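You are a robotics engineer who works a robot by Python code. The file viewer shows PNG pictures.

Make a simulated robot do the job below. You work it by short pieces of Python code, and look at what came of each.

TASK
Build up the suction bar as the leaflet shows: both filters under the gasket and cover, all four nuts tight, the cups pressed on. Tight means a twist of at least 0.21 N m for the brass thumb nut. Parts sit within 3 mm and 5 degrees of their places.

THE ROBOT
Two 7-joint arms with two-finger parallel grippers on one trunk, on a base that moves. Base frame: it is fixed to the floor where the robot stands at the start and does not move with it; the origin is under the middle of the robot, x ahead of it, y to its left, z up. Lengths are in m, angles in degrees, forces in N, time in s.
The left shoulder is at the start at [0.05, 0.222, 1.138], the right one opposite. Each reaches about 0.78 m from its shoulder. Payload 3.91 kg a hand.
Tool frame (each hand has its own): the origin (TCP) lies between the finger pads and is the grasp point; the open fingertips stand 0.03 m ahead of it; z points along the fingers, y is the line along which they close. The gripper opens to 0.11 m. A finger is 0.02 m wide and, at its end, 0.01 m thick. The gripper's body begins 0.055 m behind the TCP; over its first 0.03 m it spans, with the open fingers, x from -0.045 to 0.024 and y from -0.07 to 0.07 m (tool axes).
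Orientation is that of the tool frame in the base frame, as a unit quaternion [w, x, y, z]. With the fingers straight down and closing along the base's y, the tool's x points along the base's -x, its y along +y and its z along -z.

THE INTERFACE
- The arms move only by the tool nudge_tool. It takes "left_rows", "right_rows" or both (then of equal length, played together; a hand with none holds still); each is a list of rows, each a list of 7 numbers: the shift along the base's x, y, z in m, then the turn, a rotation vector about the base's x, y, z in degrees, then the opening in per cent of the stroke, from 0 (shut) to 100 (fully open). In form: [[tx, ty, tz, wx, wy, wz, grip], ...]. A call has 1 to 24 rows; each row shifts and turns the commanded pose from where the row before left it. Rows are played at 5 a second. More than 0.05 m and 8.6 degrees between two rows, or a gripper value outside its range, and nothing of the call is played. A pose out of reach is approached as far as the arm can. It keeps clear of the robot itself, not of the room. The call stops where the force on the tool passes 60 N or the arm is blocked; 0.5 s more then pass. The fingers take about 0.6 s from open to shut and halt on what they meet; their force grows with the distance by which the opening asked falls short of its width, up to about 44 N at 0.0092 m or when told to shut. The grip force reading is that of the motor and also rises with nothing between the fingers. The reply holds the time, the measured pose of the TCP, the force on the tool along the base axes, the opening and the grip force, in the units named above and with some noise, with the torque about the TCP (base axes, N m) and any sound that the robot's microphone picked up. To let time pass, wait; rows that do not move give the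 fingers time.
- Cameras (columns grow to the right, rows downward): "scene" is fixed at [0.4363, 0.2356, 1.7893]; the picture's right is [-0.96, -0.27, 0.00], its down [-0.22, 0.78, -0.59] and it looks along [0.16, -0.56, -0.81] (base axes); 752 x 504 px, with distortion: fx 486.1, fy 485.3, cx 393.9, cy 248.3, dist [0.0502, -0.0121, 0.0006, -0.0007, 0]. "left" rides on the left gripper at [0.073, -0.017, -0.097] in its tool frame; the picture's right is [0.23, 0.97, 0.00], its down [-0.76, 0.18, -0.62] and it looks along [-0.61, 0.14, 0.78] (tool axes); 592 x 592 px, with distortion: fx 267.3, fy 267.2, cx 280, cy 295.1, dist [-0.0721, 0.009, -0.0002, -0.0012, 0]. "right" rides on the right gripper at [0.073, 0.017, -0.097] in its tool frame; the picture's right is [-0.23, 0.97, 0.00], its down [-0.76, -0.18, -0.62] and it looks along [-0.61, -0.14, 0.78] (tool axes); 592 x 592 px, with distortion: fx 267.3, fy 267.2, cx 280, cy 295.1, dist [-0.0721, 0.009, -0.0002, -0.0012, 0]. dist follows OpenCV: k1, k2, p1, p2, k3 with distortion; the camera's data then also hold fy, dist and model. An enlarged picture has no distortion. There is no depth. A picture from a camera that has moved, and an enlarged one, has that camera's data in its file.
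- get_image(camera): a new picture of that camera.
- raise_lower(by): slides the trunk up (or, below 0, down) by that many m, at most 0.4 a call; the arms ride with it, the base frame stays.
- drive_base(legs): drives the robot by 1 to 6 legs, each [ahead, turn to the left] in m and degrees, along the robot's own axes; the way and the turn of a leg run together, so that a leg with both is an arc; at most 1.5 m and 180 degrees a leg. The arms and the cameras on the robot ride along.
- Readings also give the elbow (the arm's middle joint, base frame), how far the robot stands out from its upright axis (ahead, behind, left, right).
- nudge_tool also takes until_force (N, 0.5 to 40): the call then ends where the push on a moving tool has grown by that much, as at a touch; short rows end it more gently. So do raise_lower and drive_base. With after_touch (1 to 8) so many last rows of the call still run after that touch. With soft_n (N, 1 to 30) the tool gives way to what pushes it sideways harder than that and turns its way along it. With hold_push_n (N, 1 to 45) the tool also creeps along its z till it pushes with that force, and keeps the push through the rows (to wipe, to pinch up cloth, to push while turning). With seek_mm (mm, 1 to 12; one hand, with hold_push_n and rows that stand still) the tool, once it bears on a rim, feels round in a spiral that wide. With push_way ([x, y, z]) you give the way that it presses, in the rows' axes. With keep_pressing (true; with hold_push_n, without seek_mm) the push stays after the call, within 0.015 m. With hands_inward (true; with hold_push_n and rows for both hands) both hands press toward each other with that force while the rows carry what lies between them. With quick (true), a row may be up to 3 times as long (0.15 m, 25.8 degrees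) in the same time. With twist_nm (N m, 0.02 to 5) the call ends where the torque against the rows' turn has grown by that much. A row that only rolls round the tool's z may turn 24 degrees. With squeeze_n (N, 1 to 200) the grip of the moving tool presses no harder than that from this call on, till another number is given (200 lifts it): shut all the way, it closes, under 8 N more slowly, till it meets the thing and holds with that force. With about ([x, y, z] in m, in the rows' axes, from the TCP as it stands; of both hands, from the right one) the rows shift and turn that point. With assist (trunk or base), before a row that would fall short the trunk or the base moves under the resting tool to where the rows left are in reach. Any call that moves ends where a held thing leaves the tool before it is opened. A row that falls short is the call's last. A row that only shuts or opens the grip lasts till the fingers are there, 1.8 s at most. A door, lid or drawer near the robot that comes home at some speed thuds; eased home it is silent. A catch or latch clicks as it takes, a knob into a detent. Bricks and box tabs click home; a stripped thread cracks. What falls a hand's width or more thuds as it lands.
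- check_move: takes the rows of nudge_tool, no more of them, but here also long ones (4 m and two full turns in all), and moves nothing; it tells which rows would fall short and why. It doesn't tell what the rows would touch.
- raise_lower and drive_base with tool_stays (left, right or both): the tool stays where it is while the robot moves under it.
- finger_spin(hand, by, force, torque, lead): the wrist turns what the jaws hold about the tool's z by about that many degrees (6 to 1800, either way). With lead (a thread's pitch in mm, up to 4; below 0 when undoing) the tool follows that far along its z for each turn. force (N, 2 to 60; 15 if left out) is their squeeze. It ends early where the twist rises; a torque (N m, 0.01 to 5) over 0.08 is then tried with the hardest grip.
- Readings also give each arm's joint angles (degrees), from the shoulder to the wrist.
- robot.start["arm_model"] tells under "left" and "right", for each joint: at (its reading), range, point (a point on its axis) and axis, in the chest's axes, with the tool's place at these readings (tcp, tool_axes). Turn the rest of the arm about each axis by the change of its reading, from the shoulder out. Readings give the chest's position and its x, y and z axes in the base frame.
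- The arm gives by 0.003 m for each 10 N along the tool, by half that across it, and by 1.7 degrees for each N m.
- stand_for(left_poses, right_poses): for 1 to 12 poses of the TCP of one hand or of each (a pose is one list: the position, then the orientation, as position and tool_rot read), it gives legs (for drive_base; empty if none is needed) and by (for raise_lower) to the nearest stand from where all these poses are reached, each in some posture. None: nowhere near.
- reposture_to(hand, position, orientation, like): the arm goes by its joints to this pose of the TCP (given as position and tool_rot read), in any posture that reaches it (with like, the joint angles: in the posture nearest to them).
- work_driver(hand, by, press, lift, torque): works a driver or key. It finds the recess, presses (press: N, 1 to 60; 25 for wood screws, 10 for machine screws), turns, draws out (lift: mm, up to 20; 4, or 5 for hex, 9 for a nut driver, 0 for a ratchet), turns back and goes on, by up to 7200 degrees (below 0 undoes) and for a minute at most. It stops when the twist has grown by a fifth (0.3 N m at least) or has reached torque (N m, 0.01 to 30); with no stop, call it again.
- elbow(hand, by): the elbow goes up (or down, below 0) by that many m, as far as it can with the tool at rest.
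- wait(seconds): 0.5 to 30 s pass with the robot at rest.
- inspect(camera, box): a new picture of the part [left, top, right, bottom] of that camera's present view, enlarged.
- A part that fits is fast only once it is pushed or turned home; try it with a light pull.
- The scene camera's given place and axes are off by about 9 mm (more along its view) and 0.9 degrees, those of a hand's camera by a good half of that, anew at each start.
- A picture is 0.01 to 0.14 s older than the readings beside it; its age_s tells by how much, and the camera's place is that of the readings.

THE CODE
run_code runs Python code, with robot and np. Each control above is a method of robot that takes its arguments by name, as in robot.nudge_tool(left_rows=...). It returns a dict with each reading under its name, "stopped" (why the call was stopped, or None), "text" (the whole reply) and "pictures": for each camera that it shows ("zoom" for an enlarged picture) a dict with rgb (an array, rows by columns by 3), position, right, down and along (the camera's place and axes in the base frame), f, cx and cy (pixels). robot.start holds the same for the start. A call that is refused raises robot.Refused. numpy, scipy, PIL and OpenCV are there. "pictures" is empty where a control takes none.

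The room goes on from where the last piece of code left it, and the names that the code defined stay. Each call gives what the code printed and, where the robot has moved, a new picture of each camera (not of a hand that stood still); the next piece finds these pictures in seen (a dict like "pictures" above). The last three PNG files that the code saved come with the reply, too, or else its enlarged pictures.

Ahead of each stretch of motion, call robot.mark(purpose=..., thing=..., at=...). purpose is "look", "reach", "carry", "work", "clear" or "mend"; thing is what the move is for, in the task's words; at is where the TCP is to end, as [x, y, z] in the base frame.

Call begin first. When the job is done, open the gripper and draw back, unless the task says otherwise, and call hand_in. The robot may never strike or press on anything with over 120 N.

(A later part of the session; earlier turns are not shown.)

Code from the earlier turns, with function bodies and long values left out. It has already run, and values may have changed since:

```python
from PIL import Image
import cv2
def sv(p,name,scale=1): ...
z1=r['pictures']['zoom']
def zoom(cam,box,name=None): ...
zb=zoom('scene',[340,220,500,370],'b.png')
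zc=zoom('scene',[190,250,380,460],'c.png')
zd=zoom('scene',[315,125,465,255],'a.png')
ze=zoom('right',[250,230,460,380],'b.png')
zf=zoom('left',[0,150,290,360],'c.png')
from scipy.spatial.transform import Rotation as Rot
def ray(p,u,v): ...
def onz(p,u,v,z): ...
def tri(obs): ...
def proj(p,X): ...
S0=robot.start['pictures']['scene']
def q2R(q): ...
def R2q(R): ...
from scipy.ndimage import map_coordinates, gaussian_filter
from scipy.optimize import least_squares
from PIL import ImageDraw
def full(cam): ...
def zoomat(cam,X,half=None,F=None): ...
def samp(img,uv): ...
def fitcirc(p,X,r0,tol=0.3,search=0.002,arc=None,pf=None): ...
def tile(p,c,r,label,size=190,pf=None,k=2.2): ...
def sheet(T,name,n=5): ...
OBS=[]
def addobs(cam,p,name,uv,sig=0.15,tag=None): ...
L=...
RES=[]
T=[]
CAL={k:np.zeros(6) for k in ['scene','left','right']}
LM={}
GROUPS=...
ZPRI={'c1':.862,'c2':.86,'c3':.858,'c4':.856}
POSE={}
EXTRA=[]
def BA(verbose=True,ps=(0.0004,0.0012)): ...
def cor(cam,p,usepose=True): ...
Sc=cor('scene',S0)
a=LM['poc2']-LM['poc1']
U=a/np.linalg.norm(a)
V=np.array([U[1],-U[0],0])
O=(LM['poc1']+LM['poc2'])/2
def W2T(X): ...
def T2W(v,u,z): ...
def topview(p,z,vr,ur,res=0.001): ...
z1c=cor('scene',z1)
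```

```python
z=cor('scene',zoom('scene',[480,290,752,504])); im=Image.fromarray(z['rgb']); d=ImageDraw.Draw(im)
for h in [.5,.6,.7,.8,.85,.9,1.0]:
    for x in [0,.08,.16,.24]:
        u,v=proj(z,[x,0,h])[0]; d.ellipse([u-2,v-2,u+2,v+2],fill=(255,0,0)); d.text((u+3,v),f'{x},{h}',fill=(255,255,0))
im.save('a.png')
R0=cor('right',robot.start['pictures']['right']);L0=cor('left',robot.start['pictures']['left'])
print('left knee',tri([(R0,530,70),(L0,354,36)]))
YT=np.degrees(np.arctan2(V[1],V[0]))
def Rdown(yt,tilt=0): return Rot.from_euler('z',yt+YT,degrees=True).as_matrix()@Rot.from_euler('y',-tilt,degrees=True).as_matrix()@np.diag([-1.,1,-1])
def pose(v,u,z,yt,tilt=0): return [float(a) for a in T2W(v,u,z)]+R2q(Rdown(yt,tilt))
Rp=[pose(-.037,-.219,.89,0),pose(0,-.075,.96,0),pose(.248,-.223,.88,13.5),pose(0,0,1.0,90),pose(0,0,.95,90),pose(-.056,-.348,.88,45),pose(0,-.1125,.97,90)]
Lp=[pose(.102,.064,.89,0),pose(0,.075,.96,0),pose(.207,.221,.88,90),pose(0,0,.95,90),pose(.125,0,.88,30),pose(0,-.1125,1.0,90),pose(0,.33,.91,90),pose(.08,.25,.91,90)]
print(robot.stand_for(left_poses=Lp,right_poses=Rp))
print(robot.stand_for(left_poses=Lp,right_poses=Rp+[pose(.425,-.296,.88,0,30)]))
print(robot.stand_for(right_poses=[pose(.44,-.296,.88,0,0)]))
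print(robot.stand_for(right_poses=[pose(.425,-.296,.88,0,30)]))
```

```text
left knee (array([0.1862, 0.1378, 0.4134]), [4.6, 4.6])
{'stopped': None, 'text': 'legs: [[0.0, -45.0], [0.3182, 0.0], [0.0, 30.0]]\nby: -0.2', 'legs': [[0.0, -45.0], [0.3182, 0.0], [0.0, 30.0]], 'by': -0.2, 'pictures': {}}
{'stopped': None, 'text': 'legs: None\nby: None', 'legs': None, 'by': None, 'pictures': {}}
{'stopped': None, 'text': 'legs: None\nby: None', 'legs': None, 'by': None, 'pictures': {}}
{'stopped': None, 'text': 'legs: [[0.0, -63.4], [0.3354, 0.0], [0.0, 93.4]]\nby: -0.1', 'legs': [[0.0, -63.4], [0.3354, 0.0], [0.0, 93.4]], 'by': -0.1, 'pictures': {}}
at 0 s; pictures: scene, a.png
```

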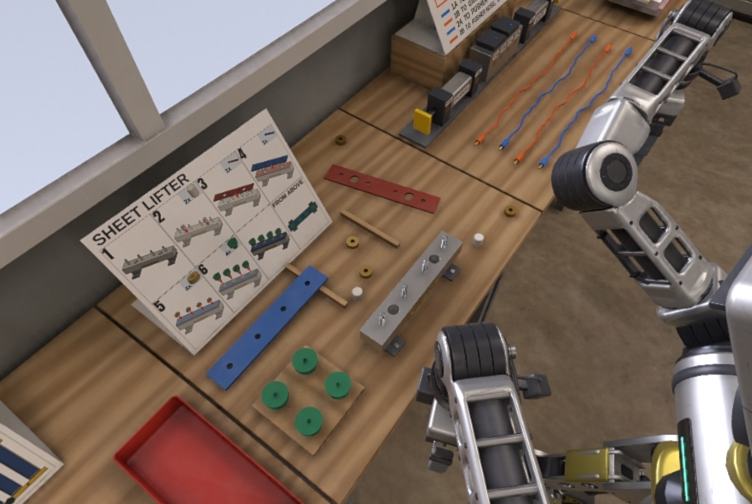

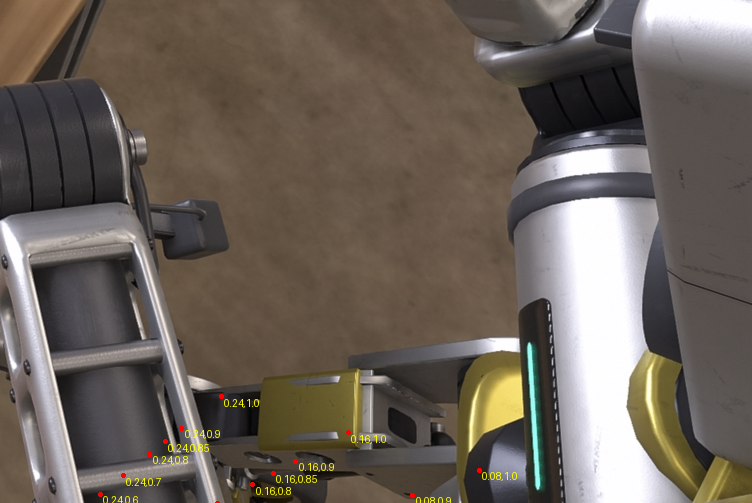

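```python
ST=robot.start
AM=robot.start['arm_model']
def cur(h): return np.array(ST[h+'_position']),q2R(ST[h+'_tool_rot'])
def rowto(p0,R0_,p1,R1,g): return [float(a) for a in np.r_[p1-p0,np.degrees(Rot.from_matrix(R1@R0_.T).as_rotvec()),g]]
def emu(h,stand,poses):
    b=T2W(stand[0],stand[1],0); Rb=Rot.from_euler('z',stand[2]+YT,degrees=True).as_matrix()
    x,y,hd=ST['robot x, y, heading']; Rc=Rot.from_euler('z',hd,degrees=True).as_matrix()
    p,R=cur(h); rows=[]
    for a in poses:
        p1=Rc@Rb.T@(T2W(*a[:3])-b)+[x,y,0]; R1=Rc@Rb.T@Rdown(*a[3:]); rows.append(rowto(p,R,p1,R1,100)); p,R=p1,R1
    return robot.check_move(**{h+'_rows':rows})
Rq=[(-.037,-.219,1.0,0),(-.037,-.219,.89,0),(-.037,-.219,1.02,0),(0,-.075,1.02,90),(0,-.075,.96,90),(0,-.075,1.02,90),(.248,-.223,1.0,13.5),(.248,-.223,.88,13.5),(.248,-.223,1.0,13.5),(0,0,1.02,90),(0,0,.95,90),(0,0,1.02,90),(-.056,-.348,1.0,45),(-.056,-.348,.88,45),(0,-.1125,1.02,90),(0,-.1125,.97,90)]
Lq=[(.102,.064,1.02,45),(.102,.064,.89,45),(0,.075,1.02,90),(0,.075,.96,90),(.207,.221,1.0,90),(.207,.221,.88,90),(0,0,1.02,90),(0,0,.95,90),(.125,0,.88,30),(.199,-.042,.88,30),(0,-.1125,1.05,90),(0,.33,.91,90),(.08,.25,.91,90)]
for s in [(-.34,-.01,5),(-.32,-.02,5)]:
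    print(s,emu('right',s,Rq)['text']); print(emu('left',s,Lq)['text'])
for s in [(-.33,-.02,35),(-.33,-.02,45)]:
  for tl in [20,30,40]:
    print(s,tl,emu('right',s,[(.3,-.25,1.0,-10,tl),(.44-.025*np.sin(np.radians(tl)),-.296,.88,-10,tl)])['text'])
```

```text
(-0.34, -0.01, 5) right hand would fall short: row 1, 2, 3, 4, 5, 6, 7, 8, 9, 10, 11, 12, 13, 14, 15, 16 (row 1: joint 2, 6 at its end (1 is at the shoulder); short by 0.155 m and 2.0 degrees; another posture of the arm reaches the last pose; with assist the robot looks for a place from which the rows are in reach)
every row is in reach
(-0.32, -0.02, 5) right hand would fall short: row 1, 2, 3, 4, 5, 6, 7, 8, 9, 10, 11, 12, 13, 14, 15, 16 (row 1: joint 2, 6 at its end (1 is at the shoulder); short by 0.159 m and 2.0 degrees; another posture of the arm reaches the last pose; with assist the robot looks for a place from which the rows are in reach)
every row is in reach
(-0.33, -0.02, 35) 20 every row is in reach
(-0.33, -0.02, 35) 30 every row is in reach
(-0.33, -0.02, 35) 40 every row is in reach
(-0.33, -0.02, 45) 20 every row is in reach
(-0.33, -0.02, 45) 30 every row is in reach
(-0.33, -0.02, 45) 40 every row is in reach
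at 0 s; pictures: scene
```

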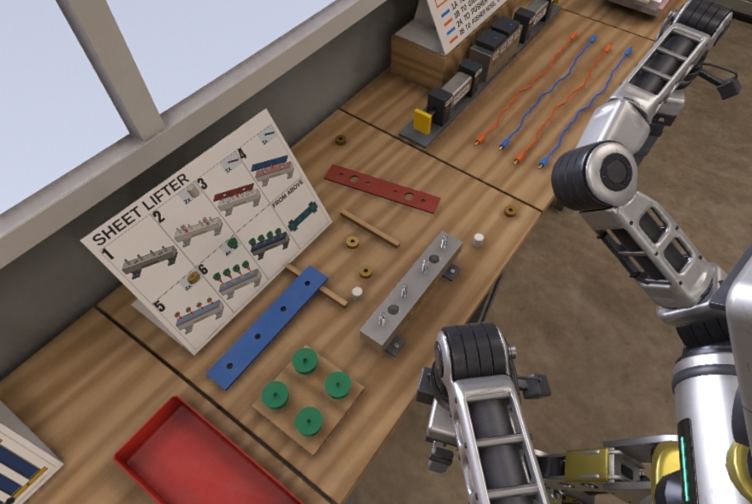

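```python
def FK(h,q):
    m=AM[h]; R=np.eye(3); t=np.zeros(3); pts=[]
    for a0,pt,ax,qi in zip(m['at'],m['point'],m['axis'],q):
        pt=np.array(pt); ax=np.array(ax)/np.linalg.norm(ax); pts.append(R@pt+t)
        Ri=Rot.from_rotvec(ax*np.radians(qi-a0)).as_matrix(); t=R@(pt-Ri@pt)+t; R=R@Ri
    return R@np.array(m['tcp'])+t,R@np.array(m['tool_axes']).T,pts
def IK(h,p,R,q0,w=0.002):
    rg=np.array(AM[h]['range']); mid=rg.mean(1); hw=(rg[:,1]-rg[:,0])/2
    def f(q):
        a,B,_=FK(h,q); return np.r_[(a-p)*10,Rot.from_matrix(B@R.T).as_rotvec()*2,w*((q-mid)/hw)**3]
    s=least_squares(f,np.clip(q0,rg[:,0]+.1,rg[:,1]-.1),bounds=(rg[:,0],rg[:,1]),x_scale=10)
    return s.x,np.linalg.norm(s.fun[:6])/10
def chain(h,stand,zc,poses,q0):
    b=T2W(stand[0],stand[1],zc); Rb=Rot.from_euler('z',stand[2]+YT,degrees=True).as_matrix(); q=np.array(q0,float)
    for a in poses:
        q,e=IK(h,Rb.T@(T2W(*a[:3])-b),Rb.T@Rdown(*a[3:]),q); el=W2T(Rb@FK(h,q)[2][3]+b)
        print(a,np.round(q),'err',round(e*1000,1),'elbow',np.round(el,2))
for zc in [1.138,1.06]:
    print(zc); chain('right',(-.34,-.01,5),zc,Rq,[110,30,100,100,50,88,110])
chain('left',(-.34,-.01,5),1.138,Lq,AM['left']['at'])
```

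```text
1.138
(-0.037, -0.219, 1.0, 0) [156. -23. 147. 138.  54.  52. 116.] err 46.4 elbow [-0.15 -0.11  1.39]
(-0.037, -0.219, 0.89, 0) [129. -23. 147. 138.  88.  48.  90.] err 46.5 elbow [-0.06 -0.1   1.3 ]
(-0.037, -0.219, 1.02, 0) [160. -23. 147. 137.  49.  54. 121.] err 46.6 elbow [-0.17 -0.11  1.39]
(0, -0.075, 1.02, 90) [147. -23. 147. 121.  60.  76.  34.] err 150.5 elbow [-0.12 -0.11  1.36]
(0, -0.075, 0.96, 90) [137. -23. 147. 123.  71.  71.  24.] err 150.9 elbow [-0.08 -0.1   1.33]
(0, -0.075, 1.02, 90) [147. -23. 147. 121.  60.  76.  34.] err 150.5 elbow [-0.12 -0.11  1.36]
(0.248, -0.223, 1.0, 13.5) [112. -21. 124.  63.  59.  79. 140.] err 0.0 elbow [-0.01 -0.11  1.24]
(0.248, -0.223, 0.88, 13.5) [ 99. -21. 123.  62.  68.  68. 138.] err 0.0 elbow [ 0.   -0.11  1.17]
(0.248, -0.223, 1.0, 13.5) [112. -21. 124.  63.  59.  79. 140.] err 0.0 elbow [-0.01 -0.11  1.24]
(0, 0, 1.02, 90) [ 95. -23. 147.   2.  47. 115. 120.] err 194.5 elbow [-0.   -0.1   1.15]
(0, 0, 0.95, 90) [ 86. -23. 147.   2.  42. 115. 119.] err 188.4 elbow [-0.  -0.1  1.1]
(0, 0, 1.02, 90) [ 95. -23. 147.   2.  47. 115. 120.] err 194.5 elbow [-0.   -0.1   1.15]
(-0.056, -0.348, 1.0, 45) [150. -16. 131. 137.  49.  45.  59.] err 0.0 elbow [-0.12 -0.14  1.38]
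(-0.056, -0.348, 0.88, 45) [127.  -7. 139. 136.  89.  35.  28.] err 0.0 elbow [-0.03 -0.18  1.3 ]
(0, -0.1125, 1.02, 90) [150. -23. 147. 124.  58.  71.  34.] err 122.5 elbow [-0.13 -0.11  1.37]
(0, -0.1125, 0.97, 90) [141. -23. 147. 126.  67.  66.  25.] err 122.8 elbow [-0.09 -0.1   1.34]
1.06
(-0.037, -0.219, 1.0, 0) [170. -23. 147. 131.  36.  64. 132.] err 47.1 elbow [-0.22 -0.12  1.33]
(-0.037, -0.219, 0.89, 0) [149. -23. 147. 139.  64.  49. 108.] err 46.1 elbow [-0.12 -0.11  1.29]
(-0.037, -0.219, 1.02, 0) [170. -23. 147. 127.  34.  69. 136.] err 48.0 elbow [-0.22 -0.12  1.33]
(0, -0.075, 1.02, 90) [157. -23. 147. 111.  49.  87.  49.] err 147.1 elbow [-0.16 -0.11  1.31]
(0, -0.075, 0.96, 90) [150. -23. 147. 120.  57.  78.  38.] err 150.1 elbow [-0.13 -0.11  1.29]
(0, -0.075, 1.02, 90) [157. -23. 147. 111.  49.  87.  49.] err 147.1 elbow [-0.16 -0.11  1.31]
(0.248, -0.223, 1.0, 13.5) [118. -20. 120.  56.  58.  89. 142.] err 0.0 elbow [-0.02 -0.12  1.18]
(0.248, -0.223, 0.88, 13.5) [108. -22. 125.  64.  61.  74. 139.] err 0.0 elbow [-0.01 -0.11  1.14]
(0.248, -0.223, 1.0, 13.5) [118. -20. 120.  56.  58.  89. 142.] err 0.0 elbow [-0.02 -0.12  1.18]
(0, 0, 1.02, 90) [107. -23. 147.   2.  51. 115. 122.] err 195.5 elbow [-0.01 -0.1   1.13]
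(0, 0, 0.95, 90) [ 97. -23. 147.   2.  47. 115. 120.] err 195.0 elbow [-0.   -0.1   1.08]
(0, 0, 1.02, 90) [107. -23. 147.   2.  51. 115. 122.] err 195.5 elbow [-0.01 -0.1   1.13]
(-0.056, -0.348, 1.0, 45) [160. -23. 125. 131.  35.  60.  69.] err 0.0 elbow [-0.17 -0.12  1.32]
(-0.056, -0.348, 0.88, 45) [143. -12. 134. 138.  61.  39.  50.] err 0.0 elbow [-0.09 -0.16  1.29]
(0, -0.1125, 1.02, 90) [160. -23. 147. 115.  46.  82.  48.] err 119.6 elbow [-0.17 -0.11  1.32]
(0, -0.1125, 0.97, 90) [154. -23. 147. 121.  53.  74.  39.] err 121.9 elbow [-0.14 -0.11  1.3 ]
(0.102, 0.064, 1.02, 45) [ 110.   18. -103.   89.  -71.   84.  -72.] err 0.0 elbow [-0.04  0.31  1.23]
(0.102, 0.064, 0.89, 45) [  91.   18. -102.   90.  -89.   78.  -68.] err 0.0 elbow [-0.03  0.31  1.14]
(0, 0.075, 1.02, 90) [ 114.   27. -101.  115.  -71.   82.  -10.] err 0.0 elbow [-0.07  0.35  1.25]
(0, 0.075, 0.96, 90) [ 104.   27. -103.  117.  -81.   79.   -7.] err 0.0 elbow [-0.05  0.35  1.2 ]
(0.207, 0.221, 1.0, 90) [ 102.   26. -103.   63.  -77.   89.  -59.] err 0.0 elbow [-0.05  0.35  1.19]
(0.207, 0.221, 0.88, 90) [ 86.  26. -98.  63. -89.  80. -58.] err 0.0 elbow [-0.05  0.35  1.12]
(0, 0, 1.02, 90) [114.  12. -99. 106. -69.  80.  -5.] err 0.0 elbow [-0.04  0.28  1.25]
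(0, 0, 0.95, 90) [ 103.   12. -102.  108.  -81.   77.   -1.] err 0.0 elbow [-0.03  0.28  1.2 ]
(0.125, 0, 0.88, 30) [  88.    5. -101.   75.  -89.   79.  -85.] err 0.0 elbow [-0.01  0.25  1.12]
(0.199, -0.042, 0.88, 30) [  83.  -16.  -94.   32.  -91.   83. -107.] err 0.0 elbow [-0.02  0.14  1.1 ]
(0, -0.1125, 1.05, 90) [116.  -9. -96.  84. -63.  84.  -5.] err 0.0 elbow [-0.04  0.17  1.26]
(0, 0.33, 0.91, 90) [ 83.  73. -89. 119. -95.  85. -49.] err 0.0 elbow [-0.23  0.5   1.12]
(0.08, 0.25, 0.91, 90) [ 91.  51. -99. 104. -91.  82. -42.] err 0.0 elbow [-0.12  0.45  1.14]
at 0 s; pictures: none, as the robot has not moved
```

```python
Rq=[(-.037,-.219,1.0,-30),(-.037,-.219,.89,-30),(0,-.075,1.02,-90),(0,-.075,.96,-90),(.248,-.223,1.0,13.5),(.248,-.223,.88,13.5),(0,0,1.02,-90),(0,0,.95,-90),(-.056,-.348,1.0,-45),(-.056,-.348,.88,-45),(0,-.1125,1.02,-90),(0,-.1125,.97,-90),(.199,-.042,.88,-30),(.125,0,.88,-30)]
for s in [(-.345,-.01,5)]:
    chain('right',s,1.138,Rq,AM['left']['at'])
print()
for s in [(-.345,-.01,35),(-.345,-.01,45)]:
    chain('right',s,1.138,[(.3,-.25,1.0,-10,30),(.4275,-.296,.88,-10,30),(.43,-.296,.88,-10,25),(0,.1125,1.0,-10,30),(0,.1125,1.0,-10,0),(0,.0375,1.0,-10,0)],AM['left']['at'])
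    chain('left',s,1.138,[(0,.33,.91,90),(.08,.25,.91,90),(0,-.1125,1.05,90)],AM['left']['at'])
```

```text
(-0.037, -0.219, 1.0, -30) [107.  70. -95. 139. -78.  93. -77.] err 0.0 elbow [-0.14 -0.49  1.17]
(-0.037, -0.219, 0.89, -30) [  78.   70.  -92.  138. -103.   84.  -76.] err 0.0 elbow [-0.13 -0.49  1.11]
(0, -0.075, 1.02, -90) [ 114.   35. -101.  121.  -71.   83.   -2.] err 0.0 elbow [-0.03 -0.36  1.24]
(0, -0.075, 0.96, -90) [ 104.   35. -102.  123.  -83.   80.    1.] err 0.0 elbow [-0.01 -0.36  1.2 ]
(0.248, -0.223, 1.0, 13.5) [ 100.   34.  -99.   60.  -81.   91. -163.] err 0.0 elbow [-0.01 -0.35  1.18]
(0.248, -0.223, 0.88, 13.5) [  85.   34.  -96.   60.  -89.   81. -163.] err 0.0 elbow [-0.01 -0.35  1.12]
(0, 0, 1.02, -90) [ 114.   20. -100.  111.  -70.   81.    3.] err 0.0 elbow [-0.01 -0.29  1.25]
(0, 0, 0.95, -90) [ 103.   19. -103.  113.  -82.   78.    6.] err 0.0 elbow [ 0.01 -0.28  1.2 ]
(-0.056, -0.348, 1.0, -45) [ 28. 115. -27. 136. -72.  76. -98.] err 0.0 elbow [-0.29 -0.5   1.25]
(-0.056, -0.348, 0.88, -45) [  7. 107. -33. 135. -96.  60. -89.] err 0.0 elbow [-0.24 -0.51  1.21]
(0, -0.1125, 1.02, -90) [-47. 142.  59. 125. -63.  71. -12.] err 0.0 elbow [-0.07 -0.38  1.3 ]
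(0, -0.1125, 0.97, -90) [-54. 144.  55. 126. -72.  65.  -8.] err 0.0 elbow [-0.05 -0.37  1.28]
(0.199, -0.042, 0.88, -30) [-66. 147.  49.  99. -74.  45. -90.] err 99.8 elbow [-0.02 -0.35  1.23]
(0.125, 0, 0.88, -30) [-66. 147.  53. 110. -79.  46. -77.] err 100.5 elbow [-0.02 -0.35  1.23]

(0.3, -0.25, 1.0, -10, 30) [  13.  112.  -26.  104.  -99.   56. -119.] err 0.0 elbow [-0.02 -0.4   1.24]
(0.4275, -0.296, 0.88, -10, 30) [  70.   75.  -82.   58. -105.   51. -145.] err 0.0 elbow [ 0.06 -0.34  1.11]
(0.43, -0.296, 0.88, -10, 25) [  72.   71.  -83.   50. -100.   56. -152.] err 0.0 elbow [ 0.07 -0.33  1.11]
(0, 0.1125, 1.0, -10, 30) [ 123.   17. -113.  125.  -87.   87.  -33.] err 0.0 elbow [ 0.07 -0.08  1.29]
(0, 0.1125, 1.0, -10, 0) [ 110.   35. -102.  119.  -75.   82.  -54.] err 0.0 elbow [ 0.11 -0.15  1.22]
(0, 0.0375, 1.0, -10, 0) [ 111.   50. -100.  133.  -76.   86.  -55.] err 0.0 elbow [ 0.11 -0.23  1.21]
(0, 0.33, 0.91, 90) [  93.   24. -102.   87.  -87.   80.  -62.] err 0.0 elbow [-0.26  0.44  1.15]
(0.08, 0.25, 0.91, 90) [  91.    2. -100.   65.  -85.   82.  -62.] err 0.0 elbow [-0.18  0.36  1.14]
(0, -0.1125, 1.05, 90) [118. -23. -90.  81. -63.  71. -22.] err 63.2 elbow [-0.16  0.22  1.26]
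(0.3, -0.25, 1.0, -10, 30) [  47.  120.  -61.  109. -100.   56. -122.] err 0.0 elbow [-0.03 -0.39  1.24]
(0.4275, -0.296, 0.88, -10, 30) [   4.   94.  -31.   64.  -93.   42. -144.] err 0.0 elbow [ 0.07 -0.33  1.15]
(0.43, -0.296, 0.88, -10, 25) [  35.   88.  -53.   58.  -94.   52. -152.] err 0.0 elbow [ 0.07 -0.32  1.12]
(0, 0.1125, 1.0, -10, 30) [ 125.   27. -116.  133.  -86.   90.  -27.] err 0.0 elbow [ 0.09 -0.05  1.29]
(0, 0.1125, 1.0, -10, 0) [ 110.   49. -101.  128.  -77.   86.  -48.] err 0.0 elbow [ 0.14 -0.14  1.21]
(0, 0.0375, 1.0, -10, 0) [109.  65. -97. 141. -77.  91. -50.] err 0.0 elbow [ 0.13 -0.22  1.18]
(0, 0.33, 0.91, 90) [  92.    8. -101.   74.  -85.   81.  -70.] err 0.0 elbow [-0.27  0.41  1.15]
(0.08, 0.25, 0.91, 90) [ 88. -15. -96.  47. -87.  84. -73.] err 0.0 elbow [-0.2   0.32  1.13]
(0, -0.1125, 1.05, 90) [125. -23. -90.  87. -58.  61. -28.] err 96.2 elbow [-0.22  0.24  1.29]
at 0 s; pictures: none, as the robot has not moved
```

```python
def upd(r,show=True,hands=('left','right')):
    global ST
    ST={**ST,**{k:v for k,v in r.items() if k!='pictures'}}
    if show: print(r['text'])
    return r
b=T2W(-.355,-.035,0); ang=np.degrees(np.arctan2(b[1],b[0])); dist=float(np.hypot(b[0],b[1])); hd=3+YT
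print(b,ang,dist)
robot.mark(purpose='reach',thing='filter',at=[float(x) for x in LM['fil1']+[0,0,.02]])
r=upd(robot.drive_base(legs=[[0,float(ang)],[dist,0],[0,float(hd-ang)]]))
x,y,hh=ST['robot x, y, heading']; print(W2T([x,y,0]),hh-YT)
```

```text
[ 0.1695 -0.2005  0.    ] -49.78232682860704 0.26251314762813865
t: 6.0
left_position: [0.5583, -0.3054, 1.1368]
left_tool_rot: [0.001, 0.153, 0.988, 0.0]
left_contact_force: [0.6, 0.4, -0.3]
left_ft_torque: [-0.02, -0.02, 0.01]
left_grip_width: 0.1101
left_gripper_force: 0.0
left_joint angles: [130.3, 14.2, -106.1, 87.7, -51.0, 88.0, -112.7]
left_elbow: [0.5184, -0.0202, 1.3225]
right_position: [0.1767, -0.7739, 1.202]
right_tool_rot: [0.0, 0.154, 0.988, -0.001]
right_contact_force: [0.3, 0.9, 1.1]
right_ft_torque: [0.01, 0.0, 0.0]
right_grip_width: 0.1099
right_gripper_force: 0.0
right_joint angles: [122.8, 10.0, 62.8, 93.3, 55.3, 105.6, 63.9]
right_elbow: [0.355, -0.5643, 1.3025]
trunk travel left (down, up): [-0.38, 0.102]
robot x, y, heading: [0.1714, -0.1978, -17.8]
stands out: [0.449, 0.293, 0.341, 0.615]
chest position: [0.1708, -0.1979, 1.1368]
chest axes: [[0.9524, -0.305, 0.0], [0.305, 0.9524, 0.0], [0.0, 0.0, 1.0]]
[-0.3541 -0.0319  0.    ] 2.2550812285331183
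at 6 s; pictures: scene, right, left
```

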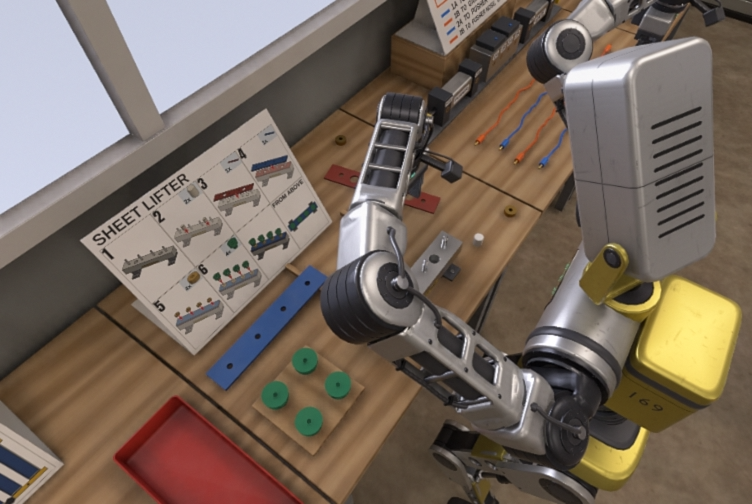

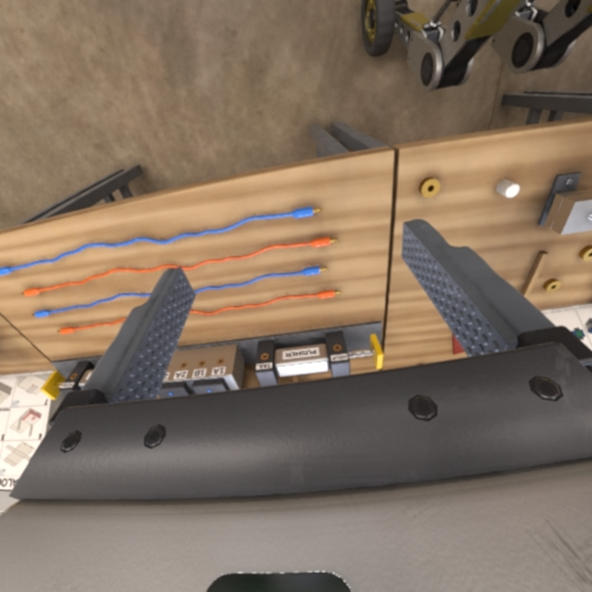

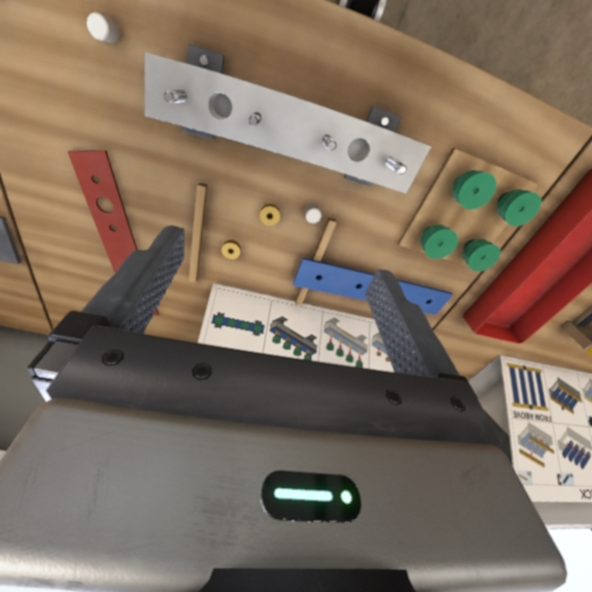

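```python
RAD={'nut':.0052,'g':.006,'G':.013,'poc':.012,'cup':.004,'c':.0062,'fil':.0098,'st':.004}
def rad(n): return RAD[n[:-1]]
def look(cam,names,add=True,search=0.003,emax=0.6,size=150,tol=0.12):
    F=cor(cam,full(cam)); T=[]; out={}
    for n in names:
        X=LM[n]; u,v=proj(F,X)[0]
        if not(8<u<F['rgb'].shape[1]-8 and 8<v<F['rgb'].shape[0]-8) or (X-F['position'])@F['along']<0.02: print(n,'out of view'); continue
        half=max(F['rgb'].shape[1]/12+1,(rad(n)*2+search)/((X-F['position'])@F['along'])*F['f'])
        q=zoomat(cam,X,F=F,half=half); qc=cor(cam,q); c,r,e=fitcirc(qc,X,rad(n),tol=tol if not n.startswith('fil') else .06,search=search)
        out[n]=(q,qc,c,r,e); T.append(tile(qc,c,r,f'{n} d{r*2000:.2f} e{e:.2f}',size=size))
        print(cam,n,'shift mm',np.round((c-X)[:2]*1000,1),'d',round(r*2000,2),'e',round(e,2))
    return T,out
def accept(cam,out,names=None,sig=0.08):
    for n,(q,qc,c,r,e) in out.items():
        if names is None or n in names: addobs(cam,q,n,proj(qc,c)[0],sig=sig*(4 if n.startswith('fil') else 1))
T1,o1=look('left',['fil1','fil2','nutB','nutC','poc1','poc2','g1','G1','g2','c1','c2','c4','cup1','cup2','cup3','cup4'],search=0.006)
T2,o2=look('right',['nutA','fil1','nutC'],search=0.008)
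sheet(T1+T2,'a.png',7)
zs=zoom('left',[310,110,420,220],'b.png')
zs2=zoom('left',[415,160,545,290],'c.png')
```

```text
left fil1 shift mm [2.2 3.2] d 22.09 e 0.1
left fil2 shift mm [2.7 3.9] d 22.28 e 0.13
left nutB shift mm [2.8 3.4] d 10.55 e 0.08
left nutC shift mm [2.9 3.3] d 10.48 e 0.12
left poc1 shift mm [2.6 2.6] d 24.11 e 0.28
left poc2 shift mm [2.7 3.1] d 24.32 e 0.38
left g1 shift mm [2.5 3.1] d 12.0 e 0.08
left G1 shift mm [2.4 3.1] d 25.56 e 0.14
left g2 shift mm [2.4 3.2] d 12.0 e 0.08
left c1 shift mm [6.7 8.9] d 11.38 e 0.9
left c2 shift mm [6.6 8.9] d 11.46 e 0.62
left c4 shift mm [5.6 8.1] d 11.71 e 0.29
left cup1 shift mm [3.5 4.5] d 7.91 e 0.08
left cup2 shift mm [3.2 4.5] d 7.94 e 0.05
left cup3 shift mm [3.9 5.4] d 7.91 e 0.1
left cup4 shift mm [3.5 5.3] d 7.89 e 0.08
right nutA shift mm [1.3 0.9] d 10.45 e 0.07
right fil1 shift mm [0.6 1.1] d 22.05 e 0.11
right nutC shift mm [-0.3  0.6] d 10.09 e 0.11
at 6 s; pictures: a.png, b.png, c.png
```

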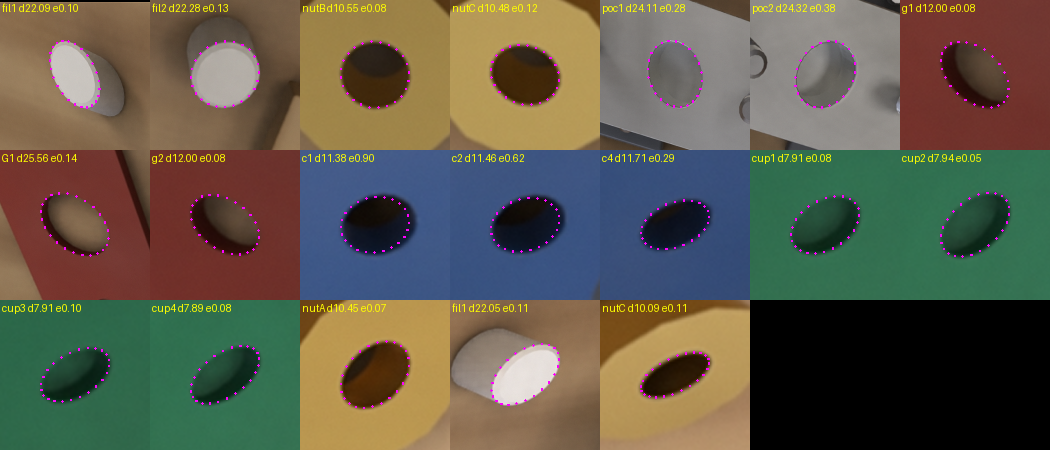

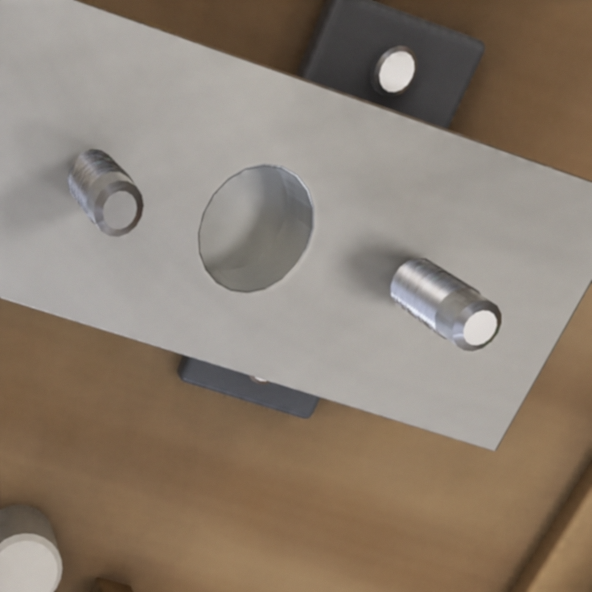

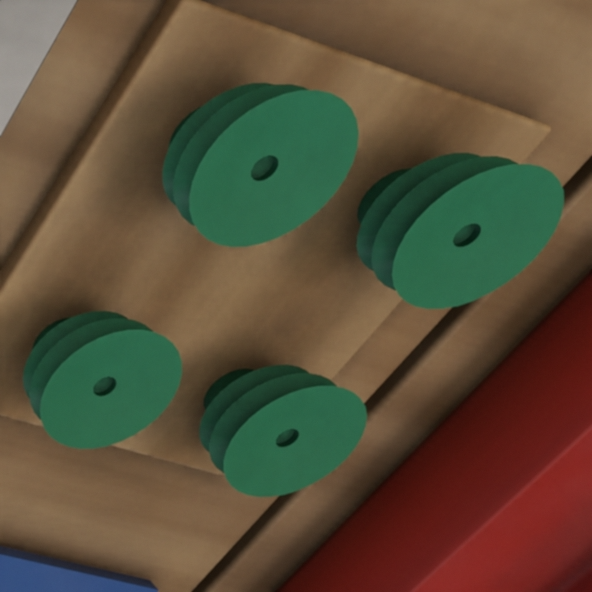

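```python
RAD['fil']=.011
OBS[:]=[o for o in OBS if not o['name'].startswith('fil')]
T=[]
for cam,q,n,c,r,e in RES:
    if n.startswith('fil'):
        c,r,e=fitcirc(q,c,.0111,tol=.04,search=.0015); T.append(tile(q,c,r,f'{cam} {n} {r*2000:.1f} {e:.2f}',size=150)); 
        if e<.45: addobs(cam,q,n,proj(q,c)[0],sig=.2)
for n in ['c1','c2','c4']:
    q,qc,c,r,e=o1[n]; c,r,e=fitcirc(qc,c,.0062,tol=.1,search=.002); o1[n]=(q,qc,c,r,e); T.append(tile(qc,c,r,f'{n} {r*2000:.1f} {e:.2f}',size=150))
sheet(T,'a.png',8)
accept('left',o1); accept('right',o2)
EXTRA.append(lambda P,cal:(P['c3']-(P['c2']+P['c4'])/2)/0.0002 if 'c3' in P else 0)
BA()
print(np.linalg.norm(LM['poc1']-LM['poc2']),np.linalg.norm(LM['g1']-LM['g4']),np.linalg.norm(LM['c1']-LM['c4']),np.linalg.norm(LM['cup1']-LM['cup2']))
```

```text
scene [-1.3 -2.2 12.8] [-0.68  1.18 -0.94] sd [3.3 2.6 3.4] [0.08 0.11 0.11]
left [ 1.5  0.4 -5.6] [-0.12 -0.23 -0.28] sd [2.2 2.1 3.5] [0.1  0.11 0.12]
right [-3.7  1.3 12.2] [ 0.17  0.13 -0.42] sd [1.7 1.9 3.2] [0.1  0.1  0.12]
G1 [ 0.5976 -0.5745  0.8534] sd [3.1 2.4 3.7] res [0.4 0.2 0.1]
G2 [ 0.7474 -0.5908  0.8534] sd [3.6 2.7 3.7] res [0.2 0.2]
c1 [ 0.7434 -0.2545  0.8707] sd [3.6 2.7 3.6] res [0.1 0.1]
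c2 [ 0.7695 -0.1841  0.8668] sd [3.7 2.8 3.6] res [0.1 0.1]
c3 [ 0.7956 -0.1136  0.8628] sd [3.8 2.9 3.6] res [0.2]
c4 [ 0.8217 -0.0431  0.8588] sd [4.  3.1 3.6] res [0.3 0.3]
cup1 [ 0.6767 -0.0807  0.8949] sd [3.5 2.8 3.6] res [0.2 0.3 0.3]
cup2 [ 0.6012 -0.0535  0.8949] sd [3.3 2.7 3.6] res [0.3 0.3 0.3]
cup3 [ 0.704  -0.0051  0.8949] sd [3.6 2.9 3.6] res [0.3 0.3]
cup4 [0.6284 0.022  0.8949] sd [3.5 2.8 3.6] res [0.6 0.5 0.4]
fil1 [ 0.4066 -0.4824  0.8732] sd [2.7 2.  3.6] res [0.1 0.2 0.2 0.1]
fil2 [ 0.6333 -0.2638  0.8732] sd [3.3 2.5 3.6] res [0.1 0.2 0.1 0.2]
g1 [ 0.5602 -0.5704  0.8534] sd [3.  2.3 3.7] res [0.3 0.3 0.2]
g2 [ 0.6351 -0.5786  0.8534] sd [3.3 2.5 3.7] res [0.2 0.3 0.1]
g3 [ 0.71   -0.5866  0.8534] sd [3.5 2.6 3.7] res [0.1 0.2]
g4 [ 0.7849 -0.5949  0.8534] sd [3.7 2.8 3.7] res [0.]
nutA [ 0.3452 -0.5977  0.8607] sd [2.5 2.  3.7] res [0.2 0.3 0.1]
nutB [ 0.6345 -0.3271  0.8607] sd [3.3 2.5 3.7] res [0.3 0.4 0.4 0.4]
nutC [ 0.6881 -0.3957  0.8607] sd [3.4 2.5 3.7] res [0.4 0.3 0.2 0.3 0.1]
nutD [ 0.8278 -0.7157  0.8607] sd [3.9 3.  3.7] res [0.]
poc1 [ 0.4906 -0.3604  0.9206] sd [2.9 2.2 3.5] res [0.1 0.5 0.2]
poc2 [ 0.5416 -0.2188  0.9205] sd [3.  2.4 3.5] res [0.6 0.2 0.3]
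cost 19.1 n 59
0.15044252959030915 0.22604930403706244 0.22580135819706204 0.08033843101919051
at 6 s; pictures: a.png
```

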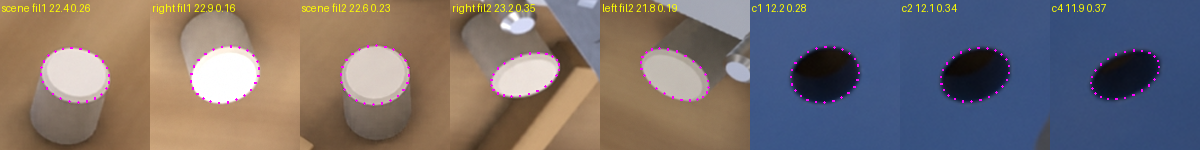

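```python
def toolcam(h,p):
    # camera expressed in the tool frame (nominal mount + fitted offset)
    q=dict(p); Rm=MOUNT[h][1]; d=CAL[h]
    q['position']=MOUNT[h][0]+Rm@d[:3]; q['right'],q['down'],q['along']=(Rm@Rot.from_rotvec(d[3:]).as_matrix()).T; return q
MOUNT={}
for h in ['left','right']:
    A=[]
    for st,p in [(robot.start,robot.start['pictures'][h]),(ST,full(h))]:
        Rt=q2R(st[h+'_tool_rot']); pt=np.array(st[h+'_position']); Rm=Rt.T@np.stack([p['right'],p['down'],p['along']],1); A.append((Rt.T@(p['position']-pt),Rm)); print(h,A[-1])
    Rm=(A[0][1]+A[1][1])/2; Uu,_,Vt=np.linalg.svd(Rm); MOUNT[h]=((A[0][0]+A[1][0])/2,Uu@Vt)
FZ={};ims=[]
for h in ['left','right']:
    F=toolcam(h,full(h))
    for s in [-1,1]:
        q=zoomat(h,np.array([0,s*.055,.022]),F=F); FZ[h,s]=q; qc=toolcam(h,q); im=Image.fromarray(q['rgb']); d=ImageDraw.Draw(im)
        uv=proj(qc,np.array([[.01,s*.055,0],[.01,s*.055,.03],[-.01,s*.055,.03],[-.01,s*.055,0]])); d.line([tuple(a) for a in uv],fill=(255,0,255)); ims.append(im)
sheet(ims[:2],'a.png'); sheet(ims[2:],'b.png')
```

```text
left (array([ 0.0746, -0.018 , -0.0964]), array([[ 0.2262, -0.7607, -0.6085],
       [ 0.974 ,  0.1772,  0.1405],
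       [ 0.001 , -0.6246,  0.781 ]]))
left (array([ 0.0715, -0.0158, -0.098 ]), array([[ 0.2273, -0.7617, -0.6067],
       [ 0.9738,  0.1774,  0.142 ],
       [-0.0005, -0.6231,  0.7821]]))
right (array([ 0.073 ,  0.0182, -0.0966]), array([[-0.2281, -0.762 , -0.6062],
       [ 0.9737, -0.1778, -0.1429],
       [ 0.001 , -0.6227,  0.7824]]))
right (array([ 0.0723,  0.0187, -0.0959]), array([[-0.2267, -0.7617, -0.607 ],
       [ 0.9739, -0.1772, -0.1415],
       [ 0.0002, -0.6232,  0.782 ]]))
at 6 s; pictures: a.png, b.png
```

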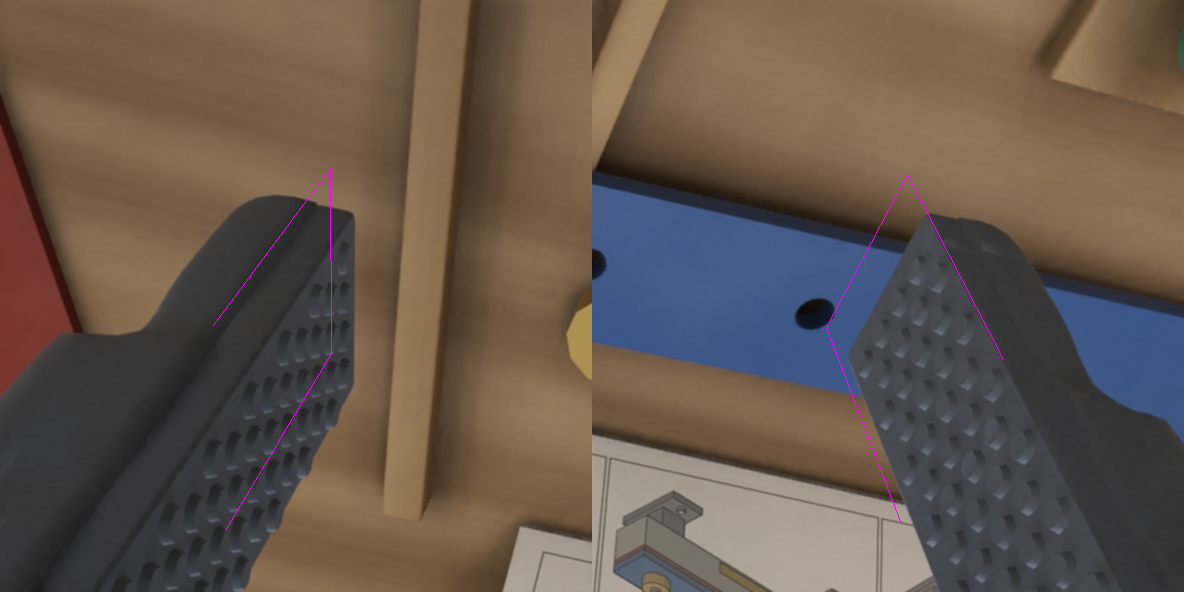

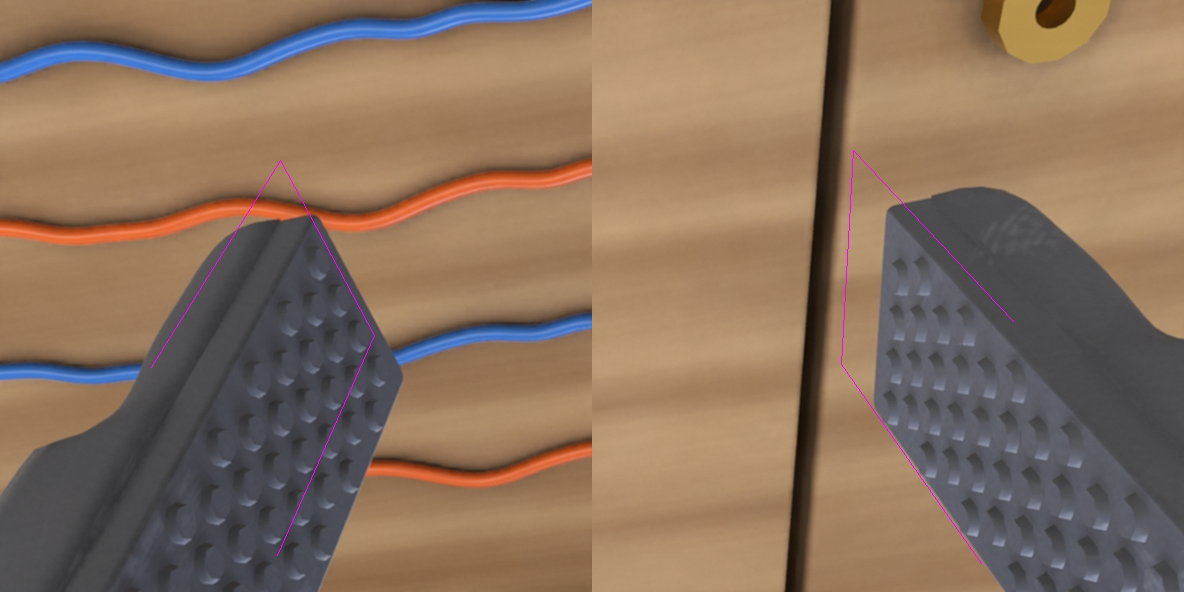

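```python
for h,s in [('left',1),('right',-1)]:
    rt=np.array([s*.2268,.9739,0]); al=np.array([-.6071,s*.1414,.7819]); al/=np.linalg.norm(al); rt-=al*(al@rt); rt/=np.linalg.norm(rt)
    MOUNT[h]=(np.array([.073,-s*.017,-.097]),np.stack([rt,np.cross(al,rt),al],1))
FC={('left',-1):[(354,212),(354,385)],('left',1):[(336,211),(256,357)],('right',-1):[(316,213),(404,376)],('right',1):[(296,207),(282,404)]}
def fingres(P,cal):
    out=[]
    for (h,s),uv in FC.items():
        q=FZ[h,s]; d=cal[1 if h=='left' else 2]
        X=np.array([[.0096,s*.055,.0297],[-.0096,s*.055,.0297]])
        Xc=Rot.from_rotvec(-d[3:]).apply((X-MOUNT[h][0])@MOUNT[h][1]-d[:3])
        out.append(((Xc[:,:2]/Xc[:,2:]*q['f']+[q['cx'],q['cy']])-np.array(uv)).ravel()/3.0)
    return np.concatenate(out)
EXTRA.append(fingres)
BA(ps=(0.001,0.0015))
print(fingres(LM,np.array([CAL[c] for c in ['scene','left','right']]))*3)
print(np.linalg.norm(LM['poc1']-LM['poc2']),np.linalg.norm(LM['g1']-LM['g4']),np.linalg.norm(LM['c1']-LM['c4']),np.linalg.norm(LM['cup1']-LM['cup2']))
for t,v in POSE.items(): print(t[0],np.round(v[:3]*1000,1),np.round(np.degrees(v[3:]),2))
```

```text
scene [ 0.7 -3.  16.3] [-0.73  1.29 -0.81] sd [1.5 1.6 2. ] [0.09 0.09 0.07]
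left [-0.5 -2.6 -6. ] [-0.09 -0.3  -0.13] sd [0.3 0.3 0.4] [0.11 0.1  0.08]
right [-5.2 -3.2 12.3] [ 0.15  0.06 -0.26] sd [0.3 0.3 0.3] [0.11 0.09 0.08]
G1 [ 0.5932 -0.576   0.852 ] sd [1.2 0.8 1.2] res [0.4 0.3 0.1]
G2 [ 0.7426 -0.5926  0.8521] sd [1.5 1.  1.2] res [0.2 0.2]
c1 [ 0.7398 -0.2571  0.8694] sd [1.4 0.9 1.1] res [0.1 0.1]
c2 [ 0.766  -0.1868  0.8655] sd [1.5 0.9 1. ] res [0.1 0. ]
c3 [ 0.7923 -0.1166  0.8615] sd [1.5 1.1 1. ] res [0.2]
c4 [ 0.8186 -0.0463  0.8575] sd [1.6 1.2 1. ] res [0.2 0.3]
cup1 [ 0.6737 -0.0834  0.8936] sd [1.3 1.  1. ] res [0.2 0.1 0.2]
cup2 [ 0.5984 -0.056   0.8936] sd [1.1 1.  1. ] res [0.3 0.3 0.3]
cup3 [ 0.7012 -0.008   0.8937] sd [1.3 1.1 1. ] res [0.3 0.3]
cup4 [0.6258 0.0193 0.8936] sd [1.2 1.1 1. ] res [0.4 0.4 0.4]
fil1 [ 0.4029 -0.4836  0.8719] sd [0.8 0.7 1.1] res [0.1 0.1 0.1 0.1]
fil2 [ 0.6298 -0.266   0.8719] sd [1.2 0.8 1.1] res [0.1 0.2 0.1 0.2]
g1 [ 0.5559 -0.5718  0.852 ] sd [1.1 0.8 1.2] res [0.4 0.3 0.3]
g2 [ 0.6306 -0.5801  0.8521] sd [1.2 0.9 1.2] res [0.2 0.2 0.2]
g3 [ 0.7053 -0.5883  0.8521] sd [1.4 1.  1.2] res [0.1 0.2]
g4 [ 0.7801 -0.5968  0.8521] sd [1.6 1.1 1.2] res [0.]
nutA [ 0.3413 -0.5983  0.8594] sd [0.8 0.7 1.1] res [0.1 0.2 0.1]
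nutB [ 0.6308 -0.3292  0.8594] sd [1.2 0.7 1.1] res [0.1 0.3 0.2 0.3]
nutC [ 0.6841 -0.3978  0.8594] sd [1.3 0.8 1.1] res [0.3 0.1 0.2 0.2 0.1]
nutD [ 0.8224 -0.7173  0.8594] sd [1.8 1.4 1.1] res [0.]
poc1 [ 0.4871 -0.3621  0.9192] sd [0.8 0.7 0.9] res [0.1 0.2 0.1]
poc2 [ 0.5384 -0.221   0.9192] sd [0.9 0.7 0.9] res [0.6 0.1 0.3]
cost 19.0 n 59
[ 0.123  -0.4834 -0.8095  1.3145 -0.0388  0.3378  0.4526 -1.2315  0.0201 -0.6568  0.6043 -0.0251 -0.6171 -1.6961 -0.1379  1.8977]
0.15018458589704947 0.22557285881510003 0.22543284508463465 0.08019339663447422
left [0.8 0.6 0.1] [-0.05  0.07  0.07]
right [-0.1  0.5  0.2] [ 0.01  0.03 -0.07]
left [-0.5 -0.9  0. ] [ 0.04 -0.09 -0.07]
right [-0.1  0.  -0.1] [-0.   -0.02  0.04]
at 6 s; pictures: none, as the robot has not moved
```

```python
def frame():
    global U,V,O,YT
    a=LM['poc2']-LM['poc1']; a[2]=0; U=a/np.linalg.norm(a); V=np.array([U[1],-U[0],0]); O=(LM['poc1']+LM['poc2'])/2; O[2]=0; YT=np.degrees(np.arctan2(V[1],V[0]))
frame(); ZB=LM['poc1'][2]
def over(p,circs,c,half,size=380,label=''):
    m=proj(p,c)[0]; h=half*p['f']/((c-p['position'])@p['along']); s=size/(2*h); M=np.array([[s,0,-(m[0]-h)*s],[0,s,-(m[1]-h)*s]])
    im=Image.fromarray(cv2.warpAffine(p['rgb'],M,(size,size),flags=cv2.INTER_CUBIC)); d=ImageDraw.Draw(im); th=np.linspace(0,2*np.pi,36,endpoint=False)
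    cols=[(255,0,255),(255,0,0),(0,255,255),(255,255,0),(0,255,0),(0,0,255),(255,255,255)]
    for i,(cc,r) in enumerate(circs):
        for a in (proj(p,cc+r*np.stack([np.cos(th),np.sin(th),0*th],1))-m+h)*s: d.ellipse([a[0]-.7,a[1]-.7,a[0]+.7,a[1]+.7],fill=cols[i%7])
    d.text((2,2),label,fill=(255,255,0)); return im
Z=np.array([0,0,1.])
T=[]
FL=cor('left',full('left'));FS=cor('scene',full('scene'));FR=cor('right',full('right'))
def zc_(cam,X,half=None): return cor(cam,zoomat(cam,X,half=half,F=cor(cam,full(cam))))
s=T2W(0,-.1127,ZB)
T.append(over(zc_('scene',s),[(s,.005),(s+.025*Z,.005),(s+.036*Z,.005),(s+.04*Z,.003)],s+.02*Z,.022,label='stud 0 25 36 40'))
T.append(over(zc_('left',s+.02*Z),[(s,.005),(s+.025*Z,.005),(s+.036*Z,.005),(s+.04*Z,.003)],s+.02*Z,.018))
s=LM['poc1']; T.append(over(zc_('scene',s),[(s,.012),(s-.022*Z,.012)],s,.022,label='pocket 22'))
s=LM['fil1']; T.append(over(zc_('right',s),[(s,.011),(s-.022*Z,.011)],s-.01*Z,.03,label='filter 22'))
s=LM['nutA']; T.append(over(zc_('right',s),[(s,.015),(s-.010*Z,.015),(s-.010*Z,.0052)],s,.028,label='nut 10'))
s=LM['cup4']; T.append(over(zc_('left',s-.015*Z),[(s,.024),(s-.01*Z,.021),(s-.018*Z,.019),(s-.036*Z,.01)],s-.015*Z,.05,label='cup 0,10,18,36'))
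sheet(T,'a.png',3)
T=[]
s=LM['G1']; T.append(over(zc_('left',s),[(s,.013),(s-.003*Z,.013)],s,.04,label='gasket 3'))
s=LM['c4']; T.append(over(zc_('scene',s),[(s,.006),(s-.006*Z,.006)],s,.015,label='cover 6'))
for cam,q,n,c,r,e in RES:
    if cam=='left' and n=='cup1': s=LM[n]; T.append(over(cor('left',q),[(s,.024),(s-.01*Z,.021),(s-.018*Z,.019),(s-.036*Z,.01)],s-.015*Z,.04,label='cup 0,10,18,36'))
sheet(T,'b.png',3)
z=zoom('scene',[205,220,265,268],'c.png')
```

```text
at 6 s; pictures: a.png, b.png, c.png
```

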